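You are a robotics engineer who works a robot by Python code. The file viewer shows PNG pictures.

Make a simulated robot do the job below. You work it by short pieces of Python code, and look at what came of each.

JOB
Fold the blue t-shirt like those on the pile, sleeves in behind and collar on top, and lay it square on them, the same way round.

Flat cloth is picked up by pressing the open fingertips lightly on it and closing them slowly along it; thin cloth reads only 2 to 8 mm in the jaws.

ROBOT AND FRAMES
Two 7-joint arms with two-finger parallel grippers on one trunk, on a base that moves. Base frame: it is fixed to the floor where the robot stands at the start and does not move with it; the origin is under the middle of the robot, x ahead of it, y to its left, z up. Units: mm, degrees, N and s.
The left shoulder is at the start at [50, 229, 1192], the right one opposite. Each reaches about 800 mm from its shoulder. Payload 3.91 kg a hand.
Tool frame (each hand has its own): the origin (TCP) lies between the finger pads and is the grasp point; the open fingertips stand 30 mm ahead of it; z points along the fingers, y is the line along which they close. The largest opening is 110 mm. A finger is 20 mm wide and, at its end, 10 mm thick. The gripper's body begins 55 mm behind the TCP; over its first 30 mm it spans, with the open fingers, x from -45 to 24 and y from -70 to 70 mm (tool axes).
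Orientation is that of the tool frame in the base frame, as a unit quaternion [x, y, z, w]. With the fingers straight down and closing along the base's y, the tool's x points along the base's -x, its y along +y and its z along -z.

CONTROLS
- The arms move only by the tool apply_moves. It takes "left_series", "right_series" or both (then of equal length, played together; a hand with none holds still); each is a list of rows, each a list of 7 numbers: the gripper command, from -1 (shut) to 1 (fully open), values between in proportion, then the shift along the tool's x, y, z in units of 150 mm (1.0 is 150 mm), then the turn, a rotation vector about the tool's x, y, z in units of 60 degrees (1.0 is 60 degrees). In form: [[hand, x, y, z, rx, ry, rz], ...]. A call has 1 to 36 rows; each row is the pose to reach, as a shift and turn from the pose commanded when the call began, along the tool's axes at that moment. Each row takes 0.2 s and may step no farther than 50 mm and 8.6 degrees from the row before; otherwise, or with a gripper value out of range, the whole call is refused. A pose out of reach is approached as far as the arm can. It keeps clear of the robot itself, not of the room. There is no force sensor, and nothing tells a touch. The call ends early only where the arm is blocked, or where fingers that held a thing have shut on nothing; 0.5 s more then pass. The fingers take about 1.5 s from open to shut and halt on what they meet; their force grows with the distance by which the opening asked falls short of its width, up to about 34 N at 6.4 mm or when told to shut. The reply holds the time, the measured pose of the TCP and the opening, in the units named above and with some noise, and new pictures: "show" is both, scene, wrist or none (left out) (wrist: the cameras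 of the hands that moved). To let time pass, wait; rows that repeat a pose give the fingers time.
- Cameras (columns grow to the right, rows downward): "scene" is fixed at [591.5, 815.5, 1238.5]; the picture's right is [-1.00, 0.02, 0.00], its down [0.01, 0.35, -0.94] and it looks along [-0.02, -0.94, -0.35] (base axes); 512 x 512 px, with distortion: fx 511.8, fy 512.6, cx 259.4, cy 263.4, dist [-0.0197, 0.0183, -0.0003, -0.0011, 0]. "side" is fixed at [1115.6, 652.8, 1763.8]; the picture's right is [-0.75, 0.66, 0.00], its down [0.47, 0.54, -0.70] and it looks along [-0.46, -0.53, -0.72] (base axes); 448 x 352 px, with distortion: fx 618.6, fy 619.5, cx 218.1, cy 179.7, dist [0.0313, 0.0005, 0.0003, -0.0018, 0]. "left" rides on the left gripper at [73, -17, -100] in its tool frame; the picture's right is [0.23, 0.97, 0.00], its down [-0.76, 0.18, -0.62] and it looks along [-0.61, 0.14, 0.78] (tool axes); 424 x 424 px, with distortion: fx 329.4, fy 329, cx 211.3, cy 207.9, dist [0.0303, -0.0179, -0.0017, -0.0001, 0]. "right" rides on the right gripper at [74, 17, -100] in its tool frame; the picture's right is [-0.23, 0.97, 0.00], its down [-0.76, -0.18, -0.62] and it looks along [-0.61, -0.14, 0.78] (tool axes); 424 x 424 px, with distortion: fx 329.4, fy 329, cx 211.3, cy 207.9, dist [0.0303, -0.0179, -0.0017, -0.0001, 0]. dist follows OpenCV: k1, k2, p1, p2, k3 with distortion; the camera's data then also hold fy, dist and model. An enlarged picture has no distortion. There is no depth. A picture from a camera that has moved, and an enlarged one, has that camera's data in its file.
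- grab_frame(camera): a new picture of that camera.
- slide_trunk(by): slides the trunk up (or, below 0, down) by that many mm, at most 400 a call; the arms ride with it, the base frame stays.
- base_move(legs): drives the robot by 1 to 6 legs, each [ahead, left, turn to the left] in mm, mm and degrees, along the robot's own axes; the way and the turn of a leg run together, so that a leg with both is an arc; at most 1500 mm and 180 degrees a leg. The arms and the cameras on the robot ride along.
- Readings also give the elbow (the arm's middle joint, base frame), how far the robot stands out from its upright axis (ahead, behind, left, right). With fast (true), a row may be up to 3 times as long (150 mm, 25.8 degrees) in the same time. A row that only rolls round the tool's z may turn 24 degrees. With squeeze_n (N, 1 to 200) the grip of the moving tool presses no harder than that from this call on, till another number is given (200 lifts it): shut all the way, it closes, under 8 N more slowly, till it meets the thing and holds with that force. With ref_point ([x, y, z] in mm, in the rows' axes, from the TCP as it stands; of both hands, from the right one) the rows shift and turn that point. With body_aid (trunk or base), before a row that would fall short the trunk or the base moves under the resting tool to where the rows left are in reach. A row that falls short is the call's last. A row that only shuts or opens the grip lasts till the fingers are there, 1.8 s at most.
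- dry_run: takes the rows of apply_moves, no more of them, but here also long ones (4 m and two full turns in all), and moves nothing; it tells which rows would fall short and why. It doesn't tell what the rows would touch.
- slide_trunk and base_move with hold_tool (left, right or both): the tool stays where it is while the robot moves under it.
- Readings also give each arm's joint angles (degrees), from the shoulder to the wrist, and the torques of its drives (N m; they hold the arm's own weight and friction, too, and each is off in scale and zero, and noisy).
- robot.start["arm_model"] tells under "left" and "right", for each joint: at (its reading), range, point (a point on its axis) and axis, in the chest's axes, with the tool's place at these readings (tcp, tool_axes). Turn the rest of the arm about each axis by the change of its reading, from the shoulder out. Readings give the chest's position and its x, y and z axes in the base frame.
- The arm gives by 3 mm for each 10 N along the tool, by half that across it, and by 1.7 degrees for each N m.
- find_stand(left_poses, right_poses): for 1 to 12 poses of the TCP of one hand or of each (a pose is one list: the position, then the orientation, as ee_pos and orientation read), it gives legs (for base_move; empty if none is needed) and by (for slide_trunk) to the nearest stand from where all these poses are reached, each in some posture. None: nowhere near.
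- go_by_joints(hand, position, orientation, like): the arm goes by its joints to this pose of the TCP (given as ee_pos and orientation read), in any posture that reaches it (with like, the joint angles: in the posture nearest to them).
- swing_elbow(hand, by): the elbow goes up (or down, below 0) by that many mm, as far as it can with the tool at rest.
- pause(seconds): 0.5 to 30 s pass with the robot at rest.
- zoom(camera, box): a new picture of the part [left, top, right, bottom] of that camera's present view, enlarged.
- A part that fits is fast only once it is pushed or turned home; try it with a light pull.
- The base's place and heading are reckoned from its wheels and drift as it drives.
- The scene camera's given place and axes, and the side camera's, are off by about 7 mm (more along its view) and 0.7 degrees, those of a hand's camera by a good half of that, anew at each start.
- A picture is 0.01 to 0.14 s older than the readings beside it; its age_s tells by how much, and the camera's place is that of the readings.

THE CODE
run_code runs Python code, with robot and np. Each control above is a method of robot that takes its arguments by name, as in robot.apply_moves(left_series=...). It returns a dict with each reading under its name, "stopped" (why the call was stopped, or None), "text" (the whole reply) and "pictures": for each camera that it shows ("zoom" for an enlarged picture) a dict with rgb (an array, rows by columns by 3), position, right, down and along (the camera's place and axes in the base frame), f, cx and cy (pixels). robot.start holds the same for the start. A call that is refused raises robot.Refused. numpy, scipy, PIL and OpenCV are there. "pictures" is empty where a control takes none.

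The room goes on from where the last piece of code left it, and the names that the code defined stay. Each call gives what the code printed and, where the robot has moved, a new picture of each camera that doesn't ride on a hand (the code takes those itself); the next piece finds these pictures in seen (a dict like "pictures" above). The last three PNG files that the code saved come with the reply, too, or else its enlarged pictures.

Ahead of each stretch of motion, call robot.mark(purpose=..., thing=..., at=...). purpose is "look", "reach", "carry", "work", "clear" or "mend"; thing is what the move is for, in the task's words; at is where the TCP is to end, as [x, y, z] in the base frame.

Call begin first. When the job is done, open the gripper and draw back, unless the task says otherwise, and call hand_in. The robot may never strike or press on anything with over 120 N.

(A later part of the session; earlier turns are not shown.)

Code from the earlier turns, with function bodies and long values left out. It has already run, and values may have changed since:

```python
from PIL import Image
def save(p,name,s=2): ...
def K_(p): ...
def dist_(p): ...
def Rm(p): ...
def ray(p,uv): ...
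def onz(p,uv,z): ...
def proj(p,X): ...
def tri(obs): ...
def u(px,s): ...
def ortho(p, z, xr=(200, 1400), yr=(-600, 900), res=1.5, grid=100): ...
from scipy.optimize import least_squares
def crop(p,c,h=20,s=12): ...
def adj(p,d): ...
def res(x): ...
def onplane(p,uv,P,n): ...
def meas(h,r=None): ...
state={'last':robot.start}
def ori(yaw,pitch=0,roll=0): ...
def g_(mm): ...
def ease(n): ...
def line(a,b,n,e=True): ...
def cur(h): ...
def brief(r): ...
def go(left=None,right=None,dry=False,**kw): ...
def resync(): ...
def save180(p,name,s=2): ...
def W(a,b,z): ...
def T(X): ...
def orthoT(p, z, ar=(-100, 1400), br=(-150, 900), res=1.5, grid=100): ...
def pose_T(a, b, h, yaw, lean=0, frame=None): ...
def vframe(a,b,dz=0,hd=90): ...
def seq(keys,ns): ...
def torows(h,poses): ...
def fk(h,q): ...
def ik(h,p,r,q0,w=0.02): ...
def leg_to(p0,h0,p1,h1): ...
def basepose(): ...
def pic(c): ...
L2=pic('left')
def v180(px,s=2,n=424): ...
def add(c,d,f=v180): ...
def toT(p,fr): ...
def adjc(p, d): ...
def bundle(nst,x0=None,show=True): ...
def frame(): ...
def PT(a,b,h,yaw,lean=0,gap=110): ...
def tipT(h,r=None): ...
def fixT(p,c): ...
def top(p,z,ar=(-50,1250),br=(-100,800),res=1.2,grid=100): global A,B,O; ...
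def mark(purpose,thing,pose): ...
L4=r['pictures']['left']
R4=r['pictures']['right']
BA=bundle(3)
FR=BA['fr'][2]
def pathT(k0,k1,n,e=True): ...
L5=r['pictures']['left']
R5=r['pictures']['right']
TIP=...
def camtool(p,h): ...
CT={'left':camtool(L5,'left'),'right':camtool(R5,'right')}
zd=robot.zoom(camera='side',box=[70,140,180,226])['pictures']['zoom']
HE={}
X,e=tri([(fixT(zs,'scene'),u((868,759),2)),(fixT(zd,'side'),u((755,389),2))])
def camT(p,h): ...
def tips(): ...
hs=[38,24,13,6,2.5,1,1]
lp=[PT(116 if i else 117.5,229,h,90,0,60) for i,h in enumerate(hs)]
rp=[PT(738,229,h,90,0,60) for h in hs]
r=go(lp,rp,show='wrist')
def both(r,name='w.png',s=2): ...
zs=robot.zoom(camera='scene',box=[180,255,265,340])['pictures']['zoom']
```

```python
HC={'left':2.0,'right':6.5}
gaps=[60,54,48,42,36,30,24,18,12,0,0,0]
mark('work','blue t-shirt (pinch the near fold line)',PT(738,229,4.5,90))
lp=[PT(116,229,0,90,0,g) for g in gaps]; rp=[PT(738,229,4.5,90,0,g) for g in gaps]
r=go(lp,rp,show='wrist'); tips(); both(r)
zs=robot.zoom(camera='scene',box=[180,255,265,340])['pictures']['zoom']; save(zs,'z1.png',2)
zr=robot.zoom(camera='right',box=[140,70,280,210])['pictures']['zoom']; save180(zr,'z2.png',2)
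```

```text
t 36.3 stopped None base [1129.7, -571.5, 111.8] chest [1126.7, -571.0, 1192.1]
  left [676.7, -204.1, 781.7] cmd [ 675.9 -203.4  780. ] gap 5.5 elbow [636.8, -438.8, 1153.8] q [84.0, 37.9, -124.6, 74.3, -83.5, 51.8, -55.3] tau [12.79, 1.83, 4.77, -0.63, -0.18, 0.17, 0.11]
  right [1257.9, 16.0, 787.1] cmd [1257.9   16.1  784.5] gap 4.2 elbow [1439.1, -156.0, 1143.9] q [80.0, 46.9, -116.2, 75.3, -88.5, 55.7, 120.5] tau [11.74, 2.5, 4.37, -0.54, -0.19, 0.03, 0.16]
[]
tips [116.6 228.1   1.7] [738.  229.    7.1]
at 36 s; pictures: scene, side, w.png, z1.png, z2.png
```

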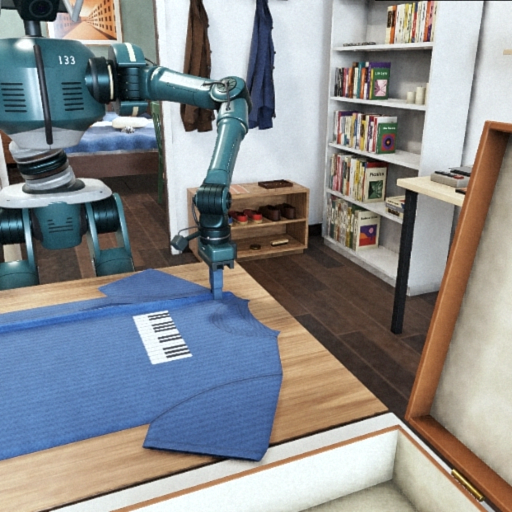

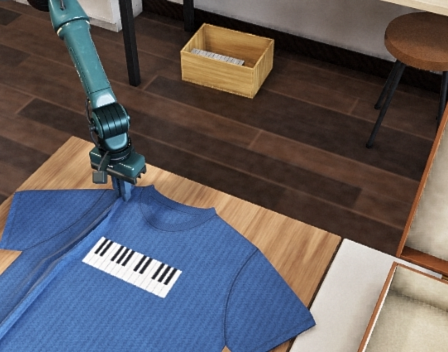

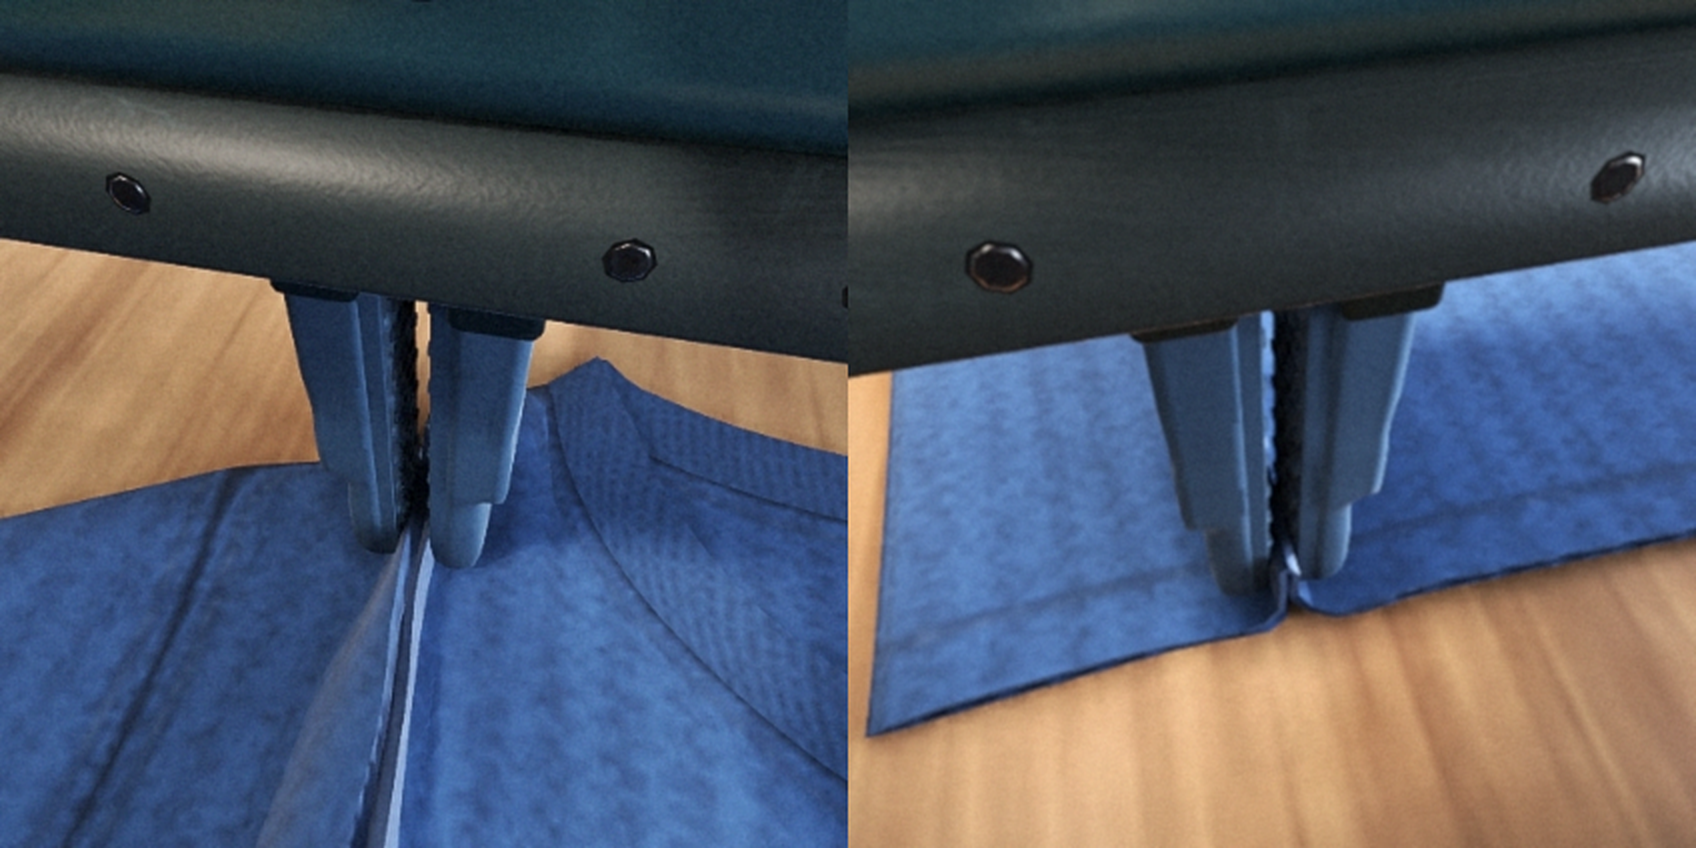

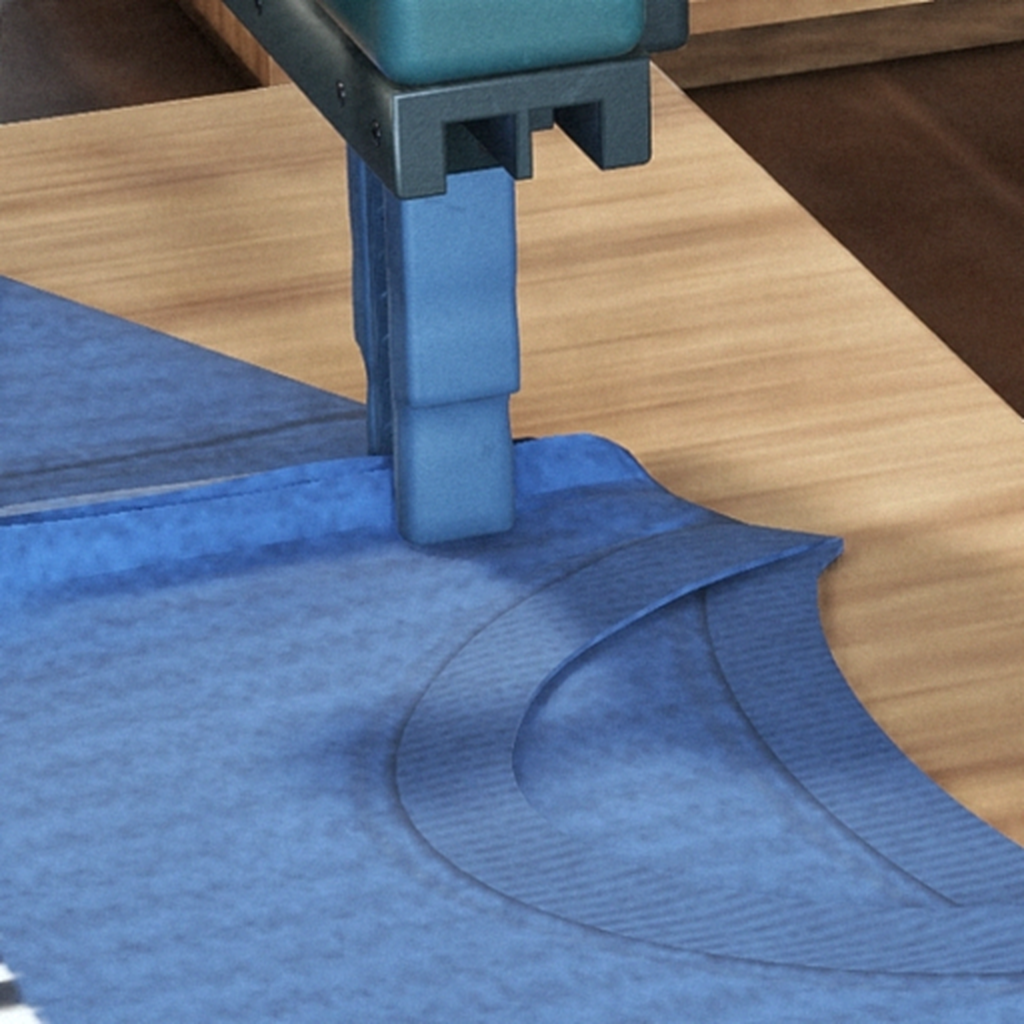

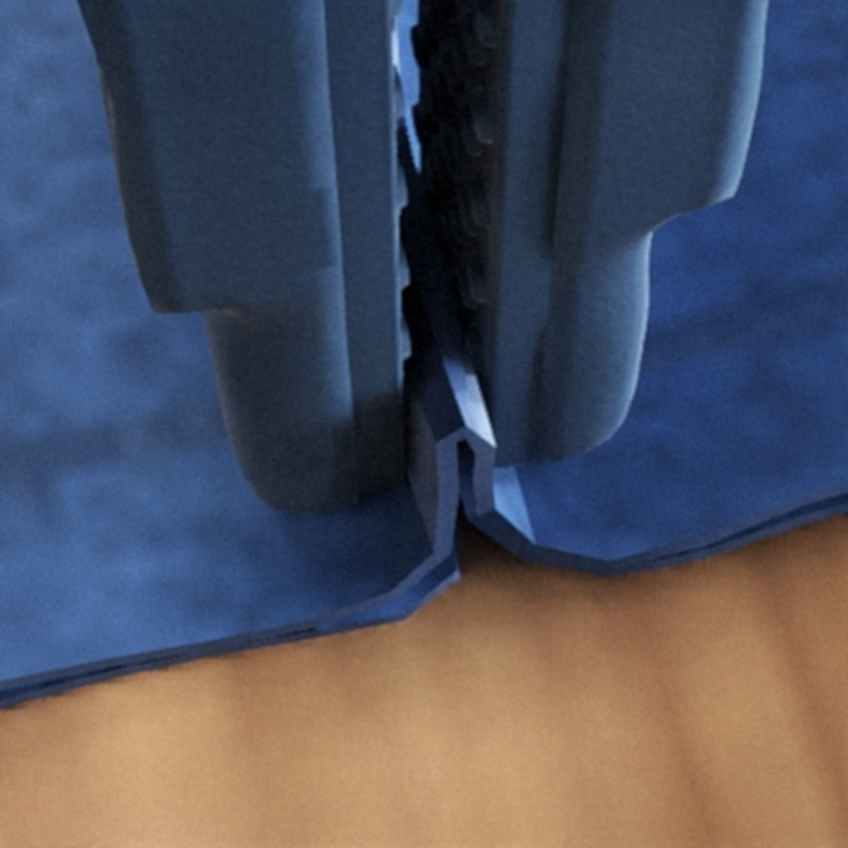

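```python
def pair(keys,aL,aR,yawL=90,yawR=90):
    # keys: (b,h over the pressed-cloth level,lean,gap,spread)
    return ([PT(aL-s,b,h+HC['left'],yawL,l,g) for b,h,l,g,s in keys],[PT(aR+s,b,h+HC['right'],yawR,l,g) for b,h,l,g,s in keys])
from scipy.interpolate import PchipInterpolator
def smooth(keys,n,ts=None):
    keys=np.array(keys,float)
    if ts is None:
        d=np.r_[0,np.cumsum(np.hypot(np.diff(keys[:,0]),np.diff(keys[:,1]))+1e-3)]; ts=d/d[-1]
    return PchipInterpolator(ts,keys)(np.clip(ease(n),0,1))
ks=smooth([(229,-2,0,0,0),(233,30,0,0,1),(270,130,0,0,2.5),(315,232,0,0,2.5)],13)
lp,rp=pair(ks,116,738)
mark('work','blue t-shirt (fold the near side and sleeve under)',PT(740,55,15,90,-30))
r=go(lp,rp,show='wrist'); tips(); both(r)
zs=robot.zoom(camera='scene',box=[0,130,320,450])['pictures']['zoom']; save(zs,'z1.png',2)
zd=robot.zoom(camera='side',box=[0,60,340,330])['pictures']['zoom']; save(zd,'z2.png',2)
```

```text
t 39.4 stopped None base [1129.7, -571.5, 111.8] chest [1126.6, -570.4, 1192.3]
  left [643.7, -123.7, 1014.3] cmd [ 643.2 -123.8 1014. ] gap 5.5 elbow [653.8, -421.1, 1248.0] q [103.6, 33.4, -115.3, 61.0, -71.2, 80.4, -67.7] tau [15.36, -0.3, 6.57, -1.6, -0.11, 0.16, 0.04]
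  right [1229.9, 96.8, 1018.6] cmd [1229.9   97.4 1018.5] gap 4.0 elbow [1408.9, -144.1, 1232.0] q [100.7, 41.3, -107.7, 61.6, -77.7, 84.6, 109.3] tau [16.27, 0.04, 5.89, -1.11, -0.3, -0.04, 0.2]
[]
tips [114.  315.  234.3] [740.2 314.4 238.6]
at 40 s; pictures: scene, side, w.png, z1.png, z2.png
```

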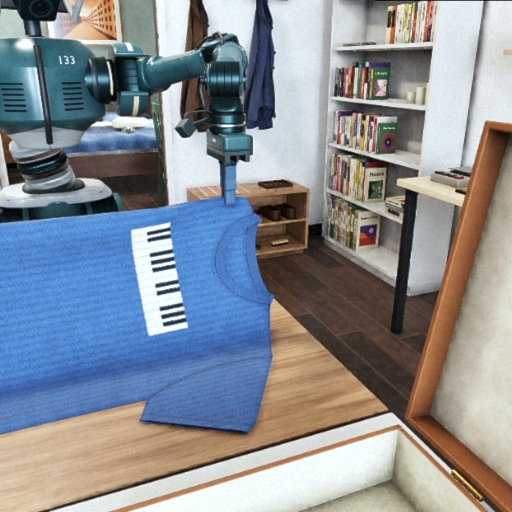

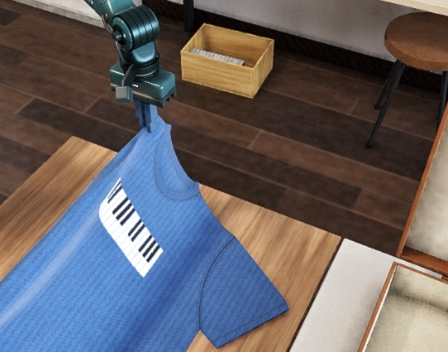

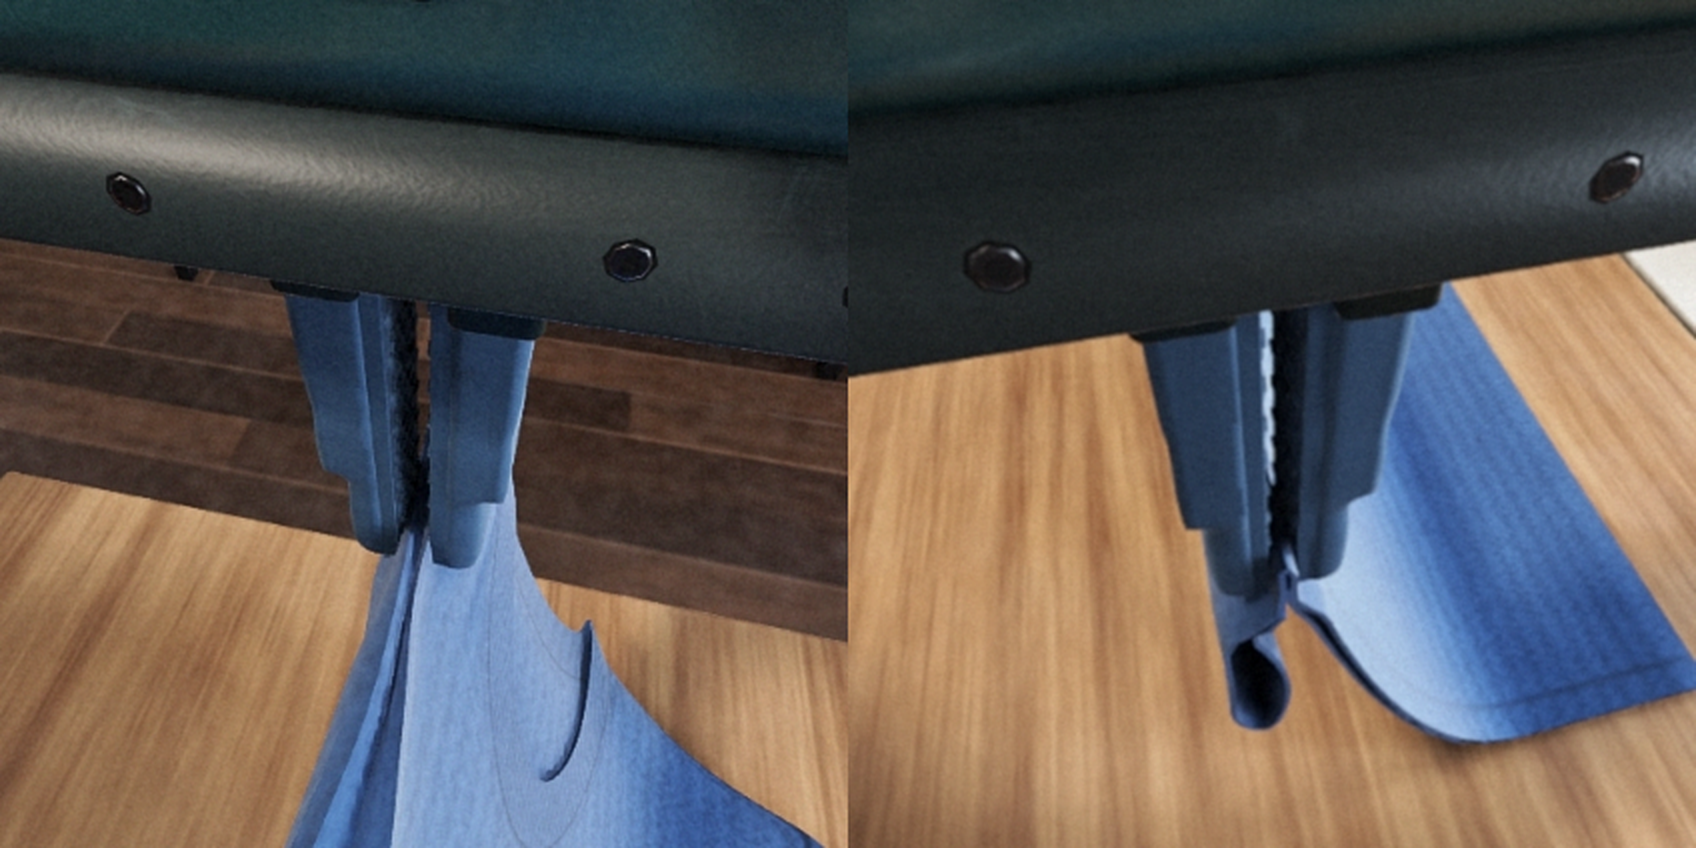

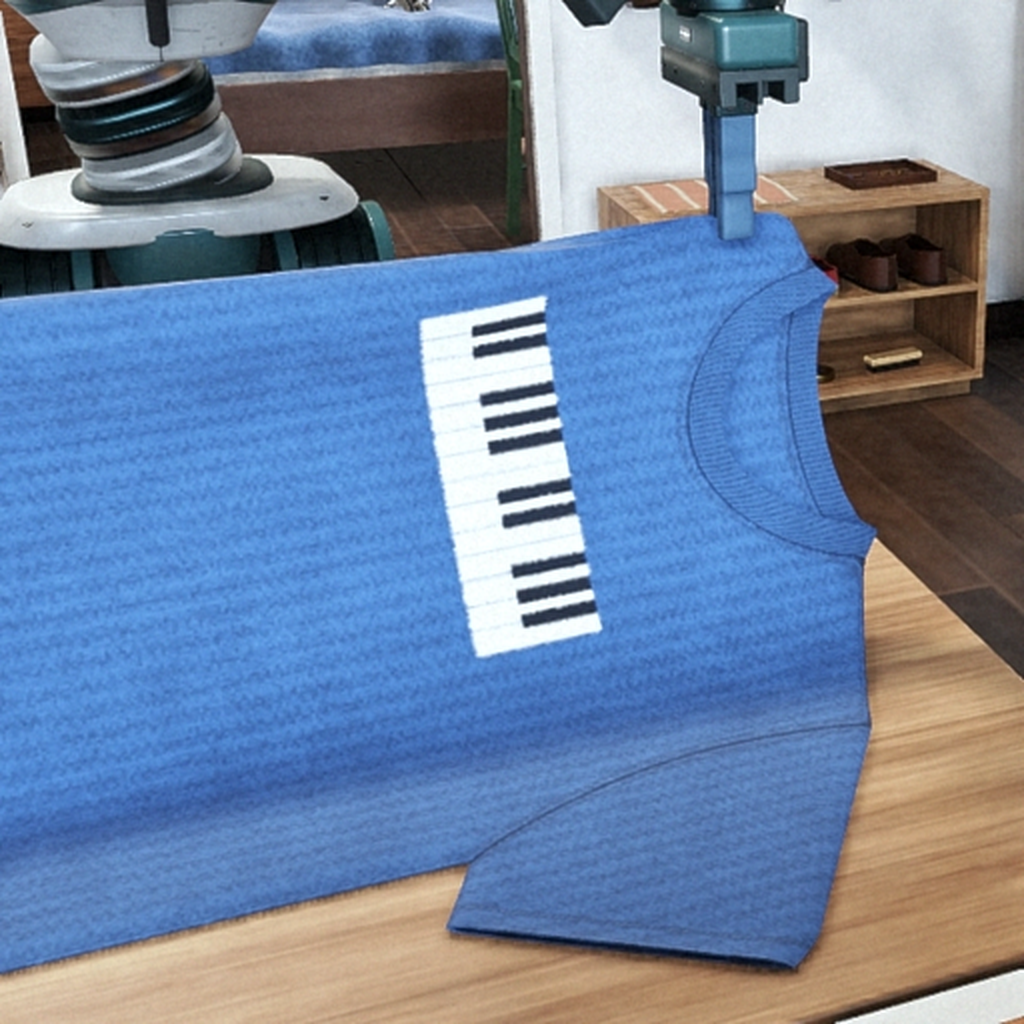

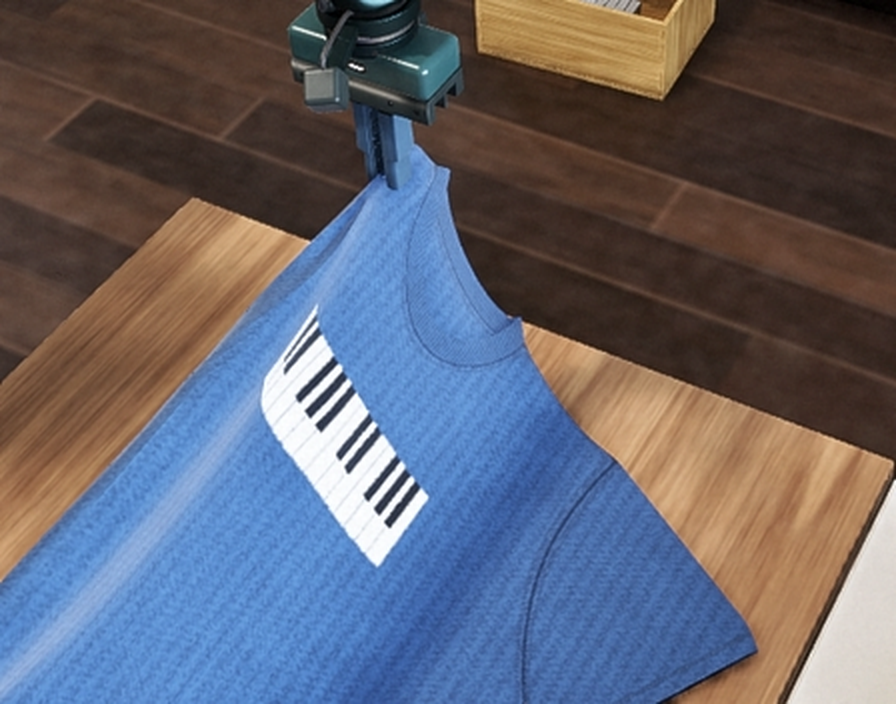

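```python
ks=smooth([(315,232,0,0,2.5),(275,205,0,0,2.5),(190,118,-8,0,2.5),(105,36,-22,0,2),(80,20,-27,0,1.5),(52,13,-30,0,1)],20)
lp,rp=pair(ks,116,738)
d=go(lp,rp,dry=True)
if 'every row is in reach' in d['text']:
    r=go(lp,rp,show='wrist'); tips(); both(r)
    zs=robot.zoom(camera='scene',box=[0,190,300,420])['pictures']['zoom']; save(zs,'z1.png',2)
    zd=robot.zoom(camera='side',box=[0,90,300,340])['pictures']['zoom']; save(zd,'z2.png',2)
```

```text
left hand would fall short: row 18, 20 (row 18: joint 5 at its end (1 is at the shoulder); short by 4.0 mm and 0.0 degrees; another posture of the arm reaches the last pose; with body_aid the robot looks for a place from which the rows are in reach)
at 40 s; pictures: scene, side
```

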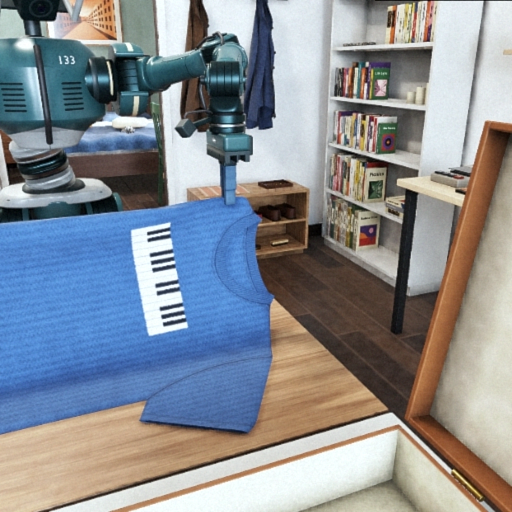

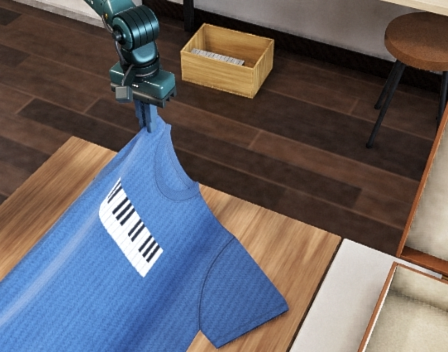

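```python
for ln in(26,23,20,16):
    ks=smooth([(315,232,0,0,2.5),(275,205,0,0,2.5),(190,118,-.25*ln,0,2.5),(105,36,-.72*ln,0,2),(80,20,-.9*ln,0,1.5),(52,12,-ln,0,1)],20)
    lp,rp=pair(ks,116,738)
    print(ln); d=go(lp,rp,dry=True)
    if 'every row is in reach' in d['text']:
        r=go(lp,rp,show='wrist'); tips(); both(r)
        zs=robot.zoom(camera='scene',box=[0,190,300,420])['pictures']['zoom']; save(zs,'z1.png',2)
        zd=robot.zoom(camera='side',box=[0,90,300,340])['pictures']['zoom']; save(zd,'z2.png',2)
        break
```

```text
26
every row is in reach
t 46.0 stopped None base [1129.7, -571.4, 111.8] chest [1126.6, -570.4, 1193.2]
  left [742.6, -381.8, 791.0] cmd [ 742.1 -381.7  791. ] gap 4.8 elbow [603.0, -664.9, 1102.9] q [29.7, 73.7, -80.3, 128.4, -164.0, 55.8, -12.9] tau [5.19, 6.9, 4.9, 3.94, -0.35, 0.02, 0.07]
  right [1326.0, -160.3, 796.3] cmd [1325.9 -161.5  795.5] gap 4.0 elbow [1586.2, -282.0, 1154.1] q [57.5, 82.1, -110.6, 127.6, -163.3, 46.1, 171.9] tau [5.55, 4.97, 4.05, 2.53, -0.25, -0.1, 0.12]
[]
tips [115.4  51.6  14. ] [739.5  52.7  19.2]
at 46 s; pictures: scene, side, w.png, z1.png, z2.png
```

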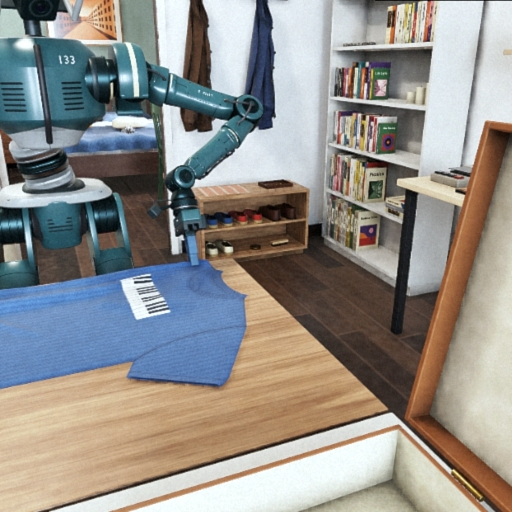

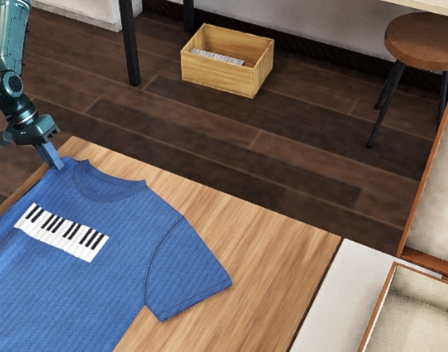

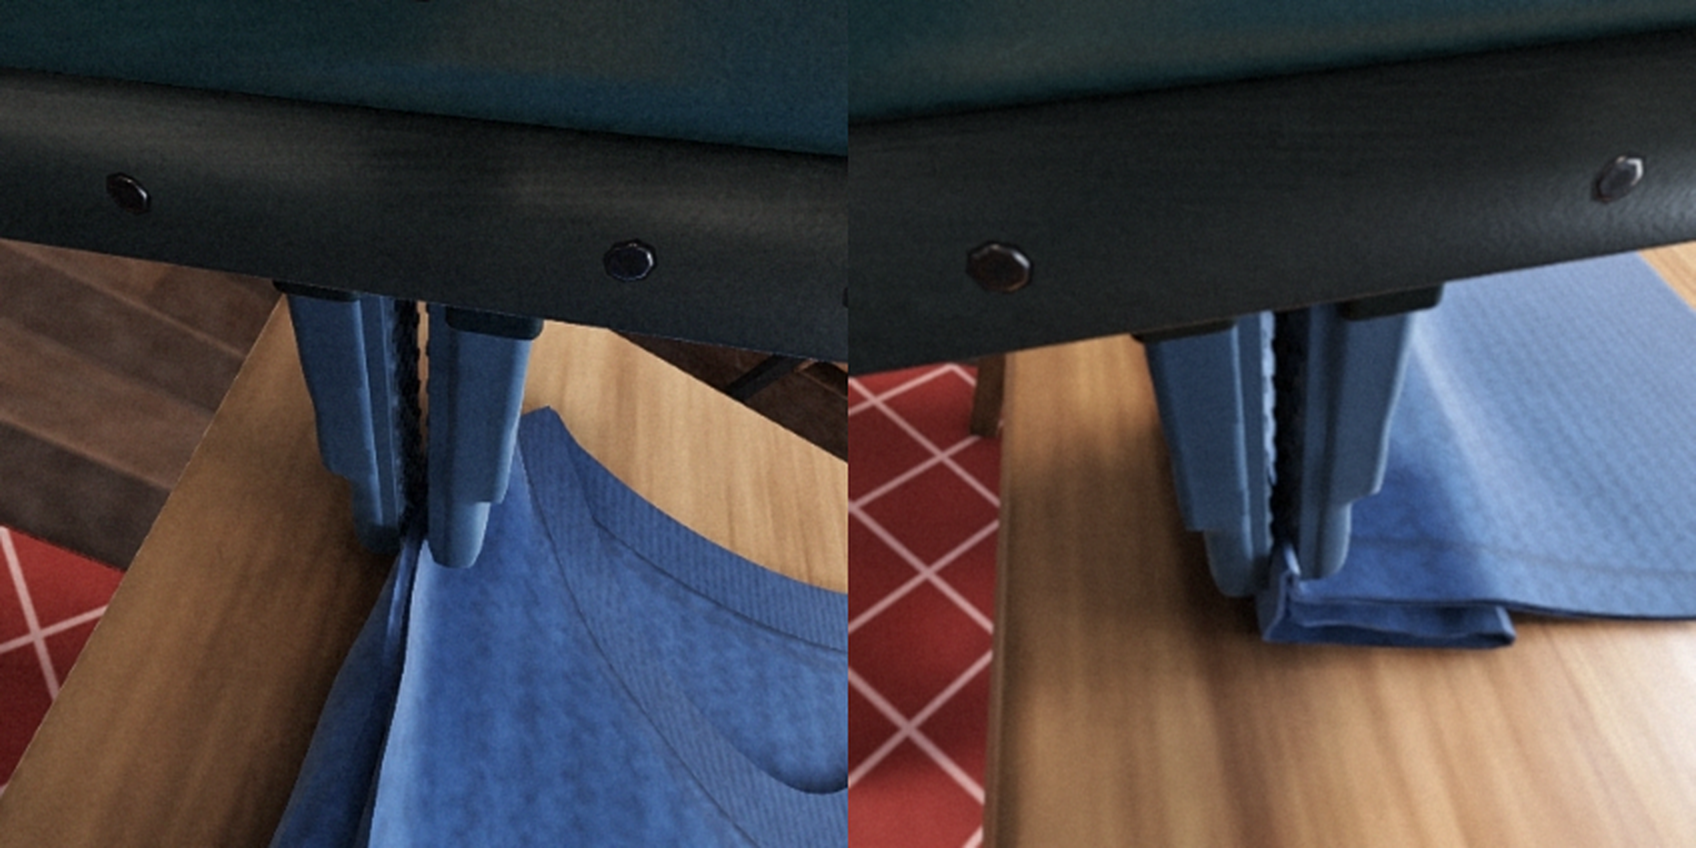

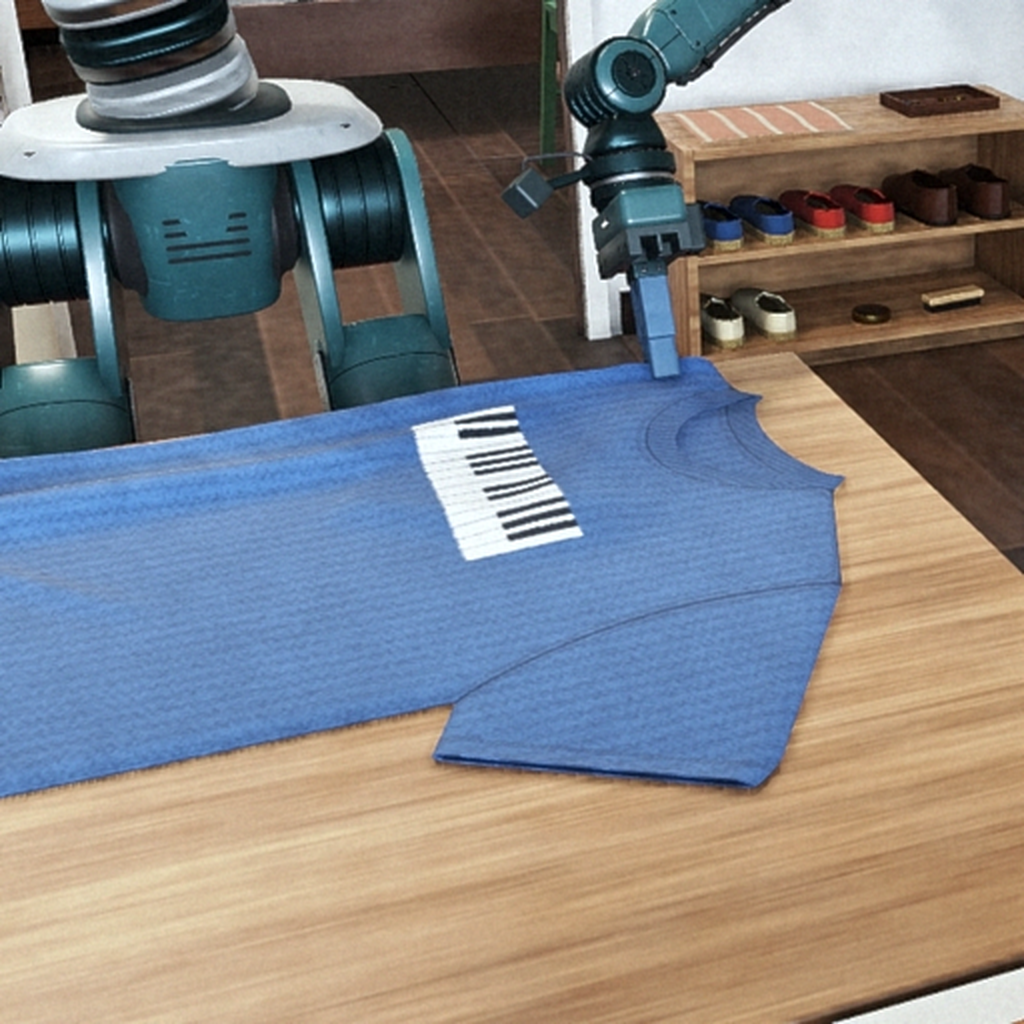

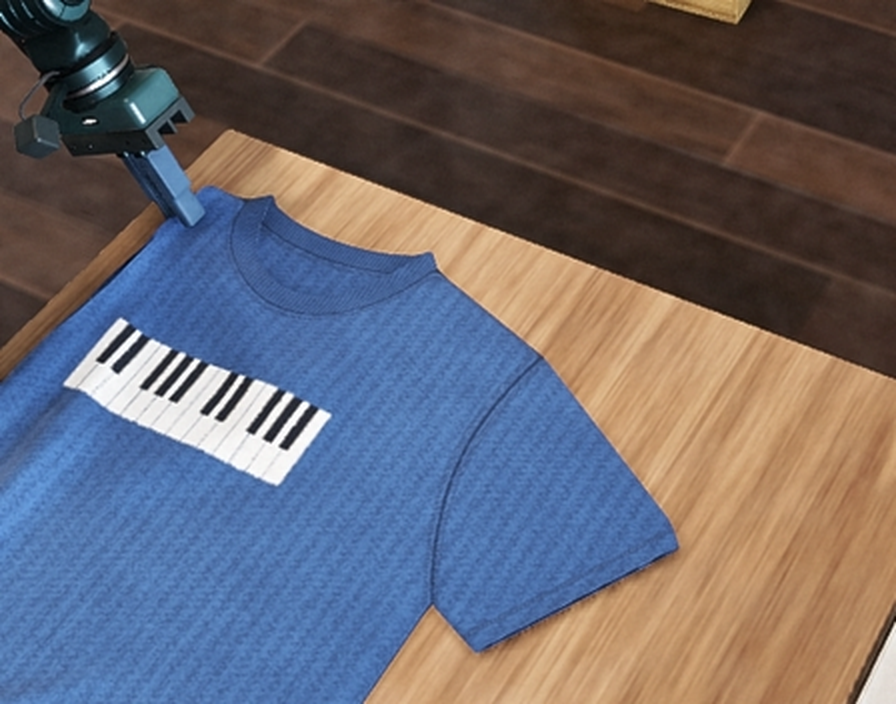

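```python
ks=[(52,12,-26,30,1)]+list(smooth([(52,12,-26,30,1),(45,38,-23,36,1),(52,80,-16,50,1),(120,160,-5,80,1),(220,190,0,90,1)],11))
lp,rp=pair(ks,116,738)
d=go(lp,rp,dry=True)
if 'every row is in reach' in d['text']:
    mark('clear','blue t-shirt (near fold)',rp[-1])
    r=go(lp,rp,show='wrist'); tips(); both(r)
    zd=robot.zoom(camera='side',box=[0,90,300,352])['pictures']['zoom']
    zs=robot.zoom(camera='scene',box=[0,190,300,420])['pictures']['zoom']; save(zs,'z1.png',2)
    ims=[top(p,756,ar=(0,850),br=(-50,600),res=1.0,grid=50) for p in(fixT(zd,'side'),camT(r['pictures']['right'],'right'))]
    Image.fromarray(np.hstack(ims)).save('o.png')
```

```text
every row is in reach
t 49.5 stopped None base [1129.7, -571.5, 111.8] chest [1126.5, -570.6, 1192.3]
  left [678.5, -212.3, 971.8] cmd [ 678.1 -212.2  972. ] gap 90.0 elbow [613.1, -502.0, 1119.0] q [67.9, 49.4, -64.0, 92.0, -104.1, 99.1, -52.8] tau [13.0, 3.0, 7.37, 1.95, -0.02, 0.08, 0.05]
  right [1262.2, 8.4, 977.0] cmd [1262.     8.   976.5] gap 90.2 elbow [1494.0, -182.1, 1181.0] q [86.4, 59.2, -89.5, 92.0, -91.9, 87.5, 123.7] tau [12.57, 1.93, 7.13, 0.58, -0.18, -0.13, 0.2]
[]
tips [115.2 219.7 191.8] [739.3 220.2 197. ]
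at 49 s; pictures: scene, side, w.png, z1.png, o.png
```

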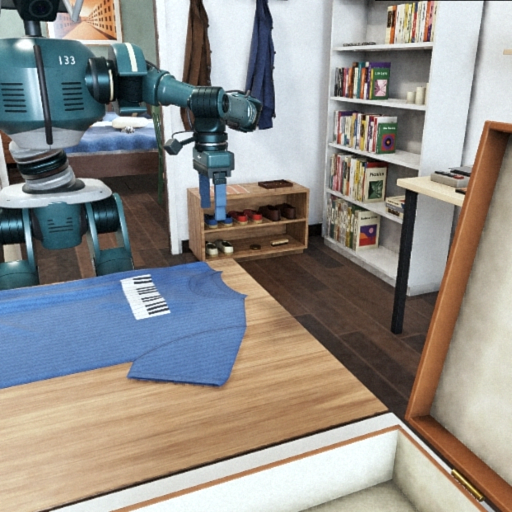

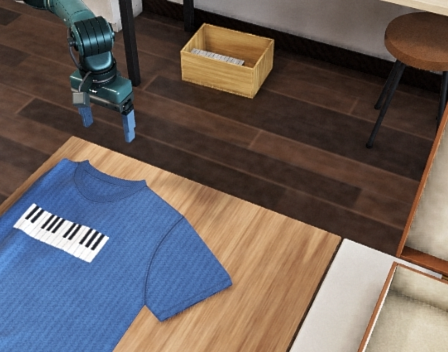

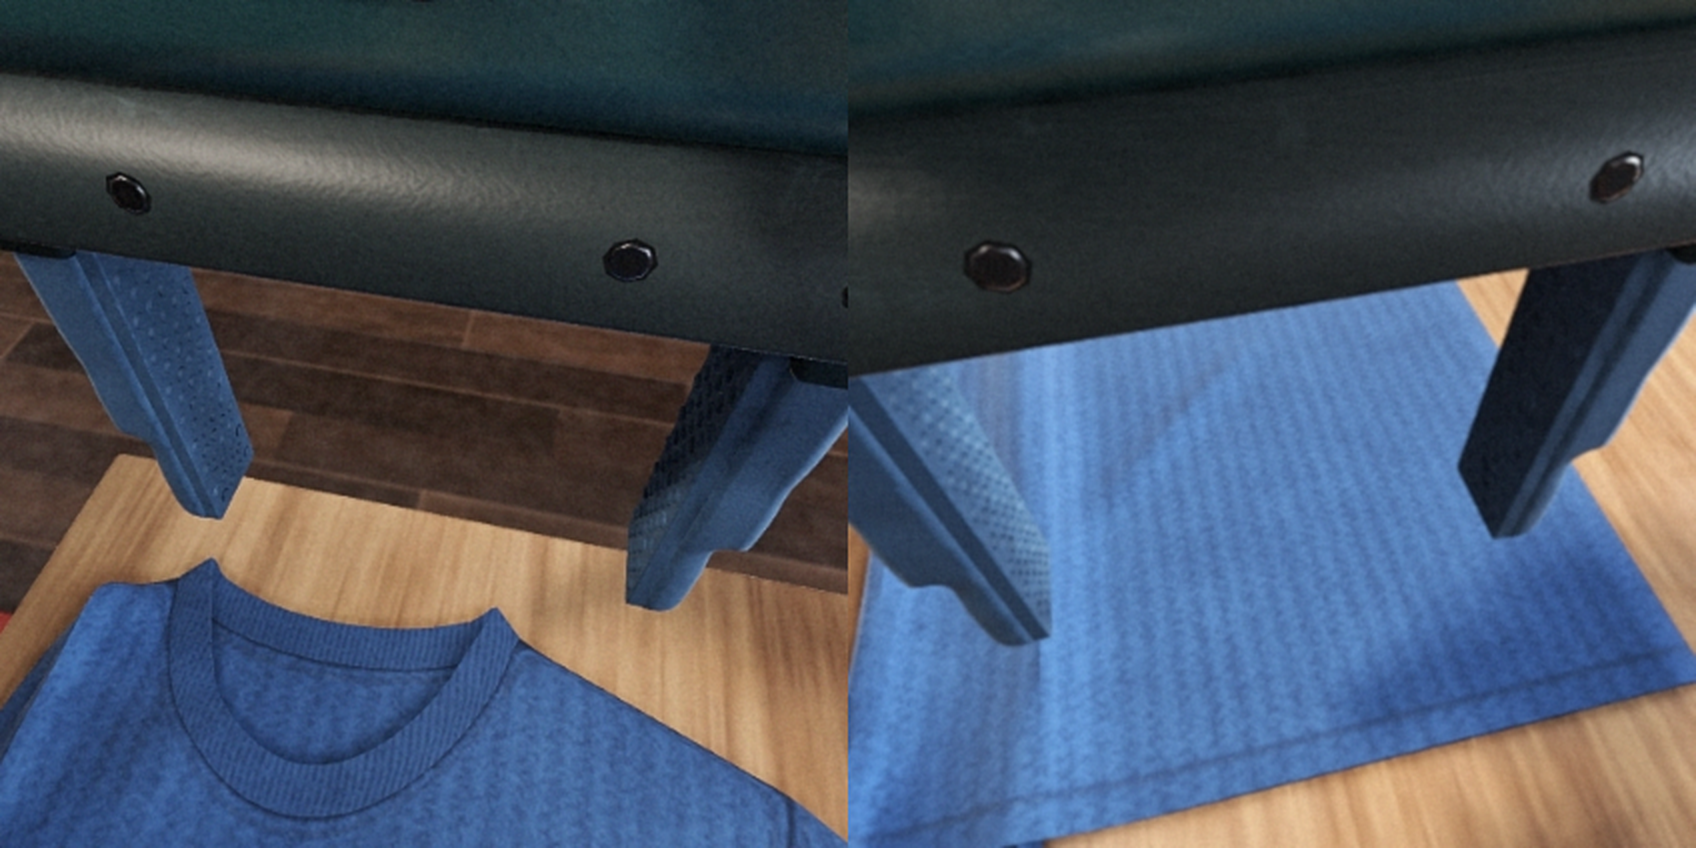

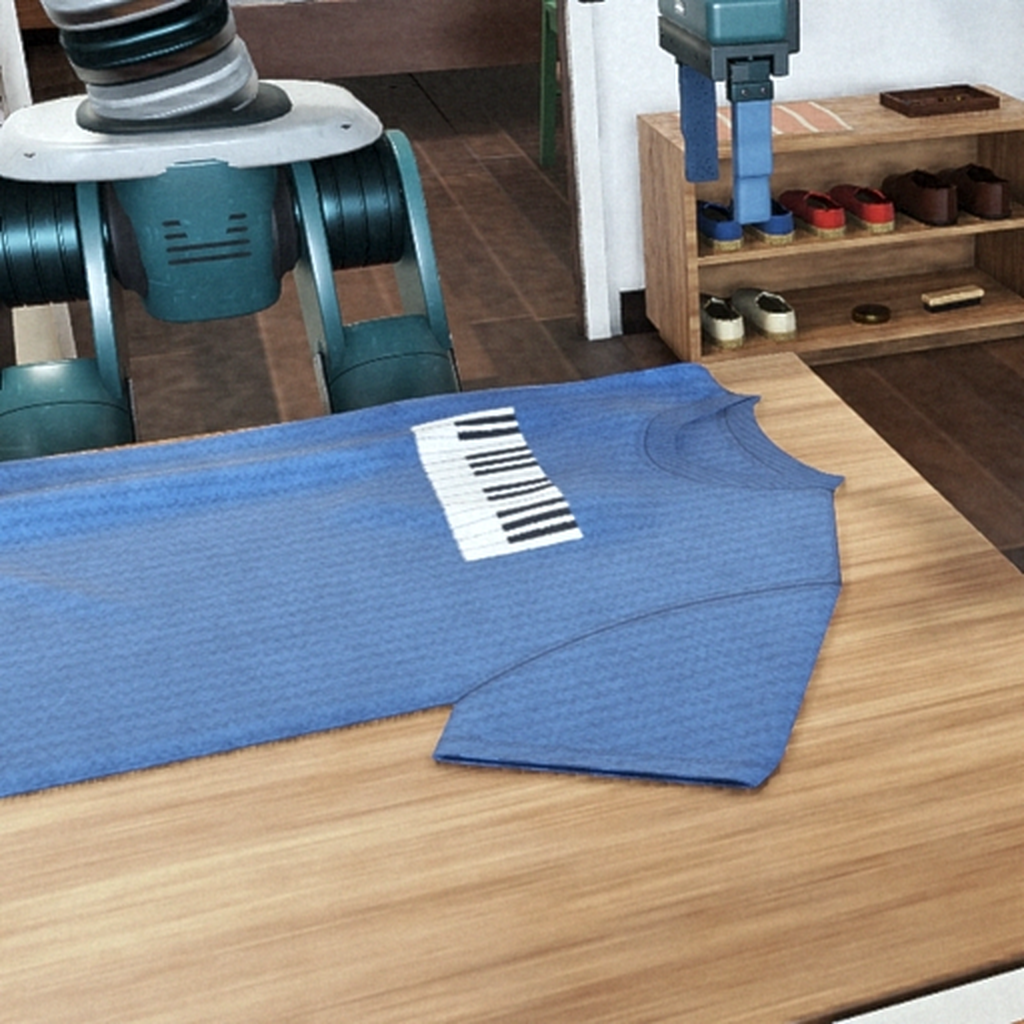

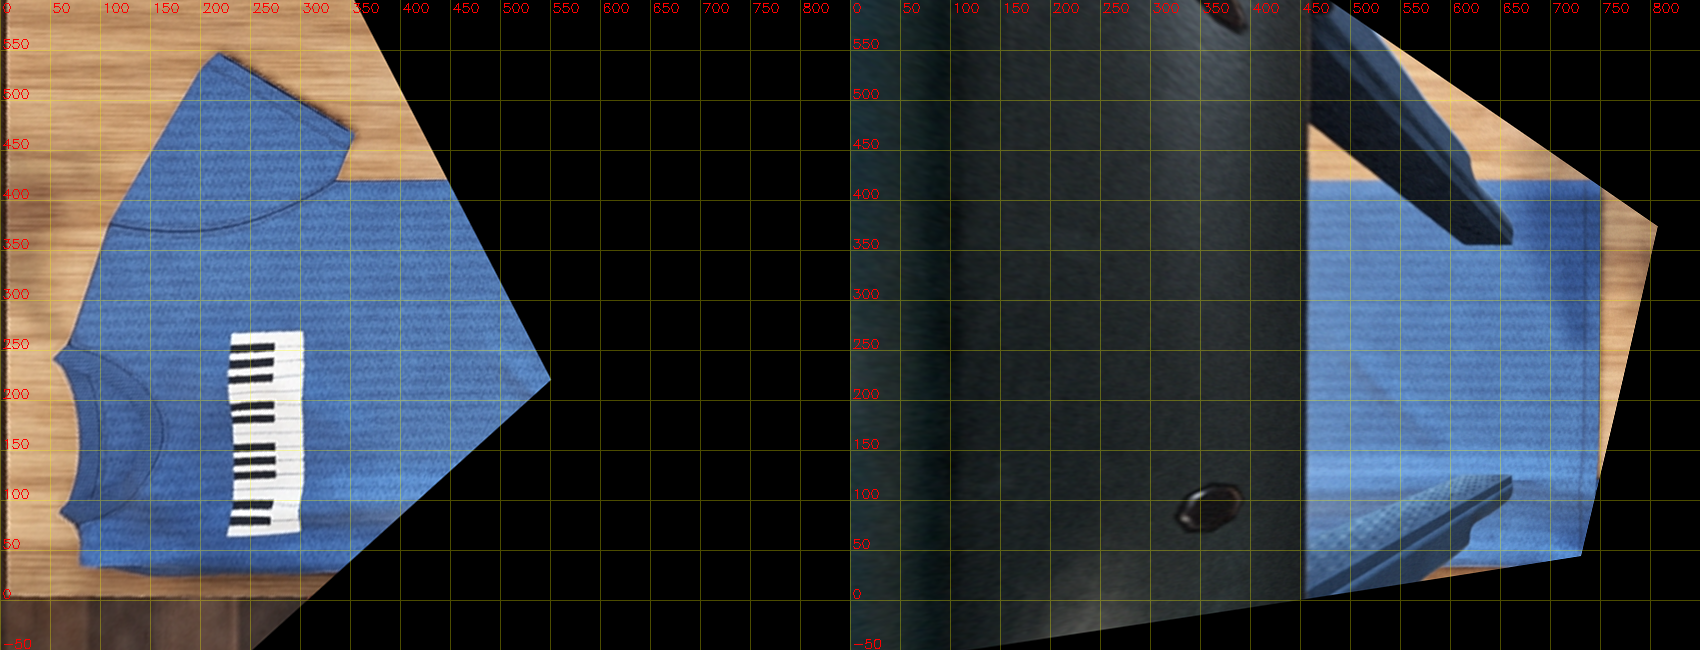

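```python
def shiftz(poses,dz): return [(p-np.array([0,0,dz]),r,g) for p,r,g in poses]
def farkeys(ln):
    up=smooth([(282,-2,0,0,0),(266,42,0,0,1),(205,120,0,0,2.5),(130,189,0,0,2.5),(54,229,0,0,2.5)],16)
    dn=smooth([(54,229,0,0,2.5),(85,207,0,0,2.5),(170,118,.25*ln,0,2.5),(245,42,.72*ln,0,2),(266,24,.9*ln,0,1.5),(288,12,ln,0,1)],20)
    return up,dn
for dz,ln in[(-120,18),(-150,20),(-150,16),(-180,20)]:
    up,dn=farkeys(ln)
    ks=[(309,60,0,60,0),(309,-2,0,60,0)]+list(up[::2])+list(dn[1::2])+[(295,38,ln-3,36,1),(285,90,5,60,1)]
    lp,rp=pair(ks,114,735); print(dz,ln); go(shiftz(lp,dz),shiftz(rp,dz),dry=True)
```

```text
-120 18
every row is in reach
-150 20
every row is in reach
-150 16
every row is in reach
-180 20
every row is in reach
at 49 s; pictures: scene, side
```

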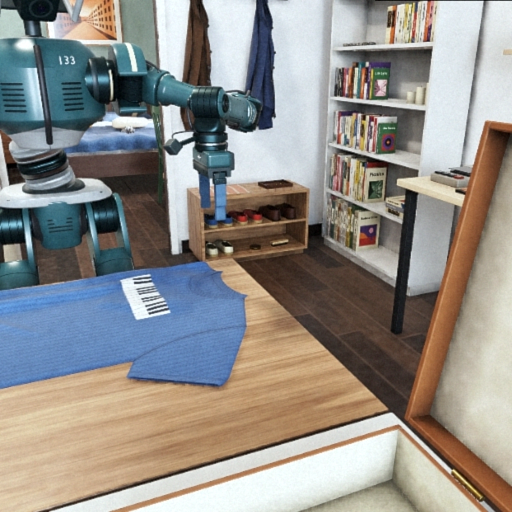

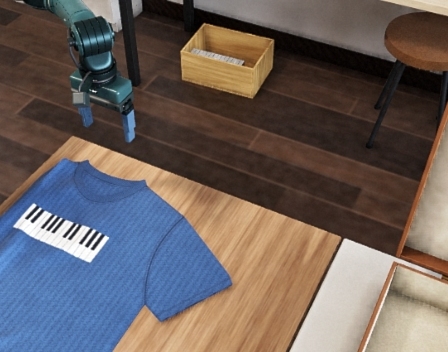

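```python
mark('reach','blue t-shirt (far fold line)',PT(735,309,5,90))
r=robot.slide_trunk(by=-140); state['last']=r; resync(); brief(r); tips()
h0=tipT('left')[2]-HC['left']; b0=tipT('left')[1]
ks=list(smooth([(b0,h0,0,90,1),(275,42,0,66,.5),(305,22,0,60,0),(309,5,0,60,0)],7))+[(309,1,0,60,0),(309,-1,0,60,0)]
lp,rp=pair(ks,114,735)
r=go(lp,rp,show='wrist'); tips(); both(r)
```

```text
t 51.6 stopped None base [1129.7, -571.5, 111.8] chest [1126.5, -570.6, 1054.0]
  left [678.7, -212.3, 833.2] cmd [ 678.7 -212.3  833.2] gap 90.0 elbow [612.0, -502.2, 981.9] q [68.3, 49.5, -64.6, 92.0, -103.8, 98.8, -52.7] tau [12.09, 2.81, 7.19, 1.57, -0.13, -0.11, 0.04]
  right [1262.4, 8.2, 837.8] cmd [1262.4    8.2  837.8] gap 90.2 elbow [1495.0, -182.2, 1043.0] q [86.4, 59.3, -89.7, 92.2, -92.1, 87.2, 123.8] tau [12.06, 1.24, 6.92, 0.06, -0.18, -0.15, 0.15]
tips [115.5 219.7  53.2] [739.5 220.1  57.8]
t 53.7 stopped None base [1129.7, -571.5, 111.8] chest [1126.8, -571.3, 1054.0]
  left [646.0, -129.0, 782.3] cmd [ 645.8 -129.2  781. ] gap 60.5 elbow [655.9, -428.0, 973.0] q [70.8, 33.7, -68.3, 60.1, -108.9, 91.3, -67.7] tau [13.02, 2.41, 5.33, 2.64, -0.07, -0.1, 0.07]
  right [1226.7, 89.6, 787.4] cmd [1226.9   89.9  785.5] gap 60.1 elbow [1410.1, -144.1, 1018.1] q [81.5, 41.8, -89.6, 61.8, -92.9, 82.4, 111.1] tau [12.76, 1.23, 5.12, 0.07, -0.16, -0.32, 0.14]
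[]
tips [114.4 309.    2.3] [734.6 308.8   7.4]
at 54 s; pictures: scene, side, w.png
```

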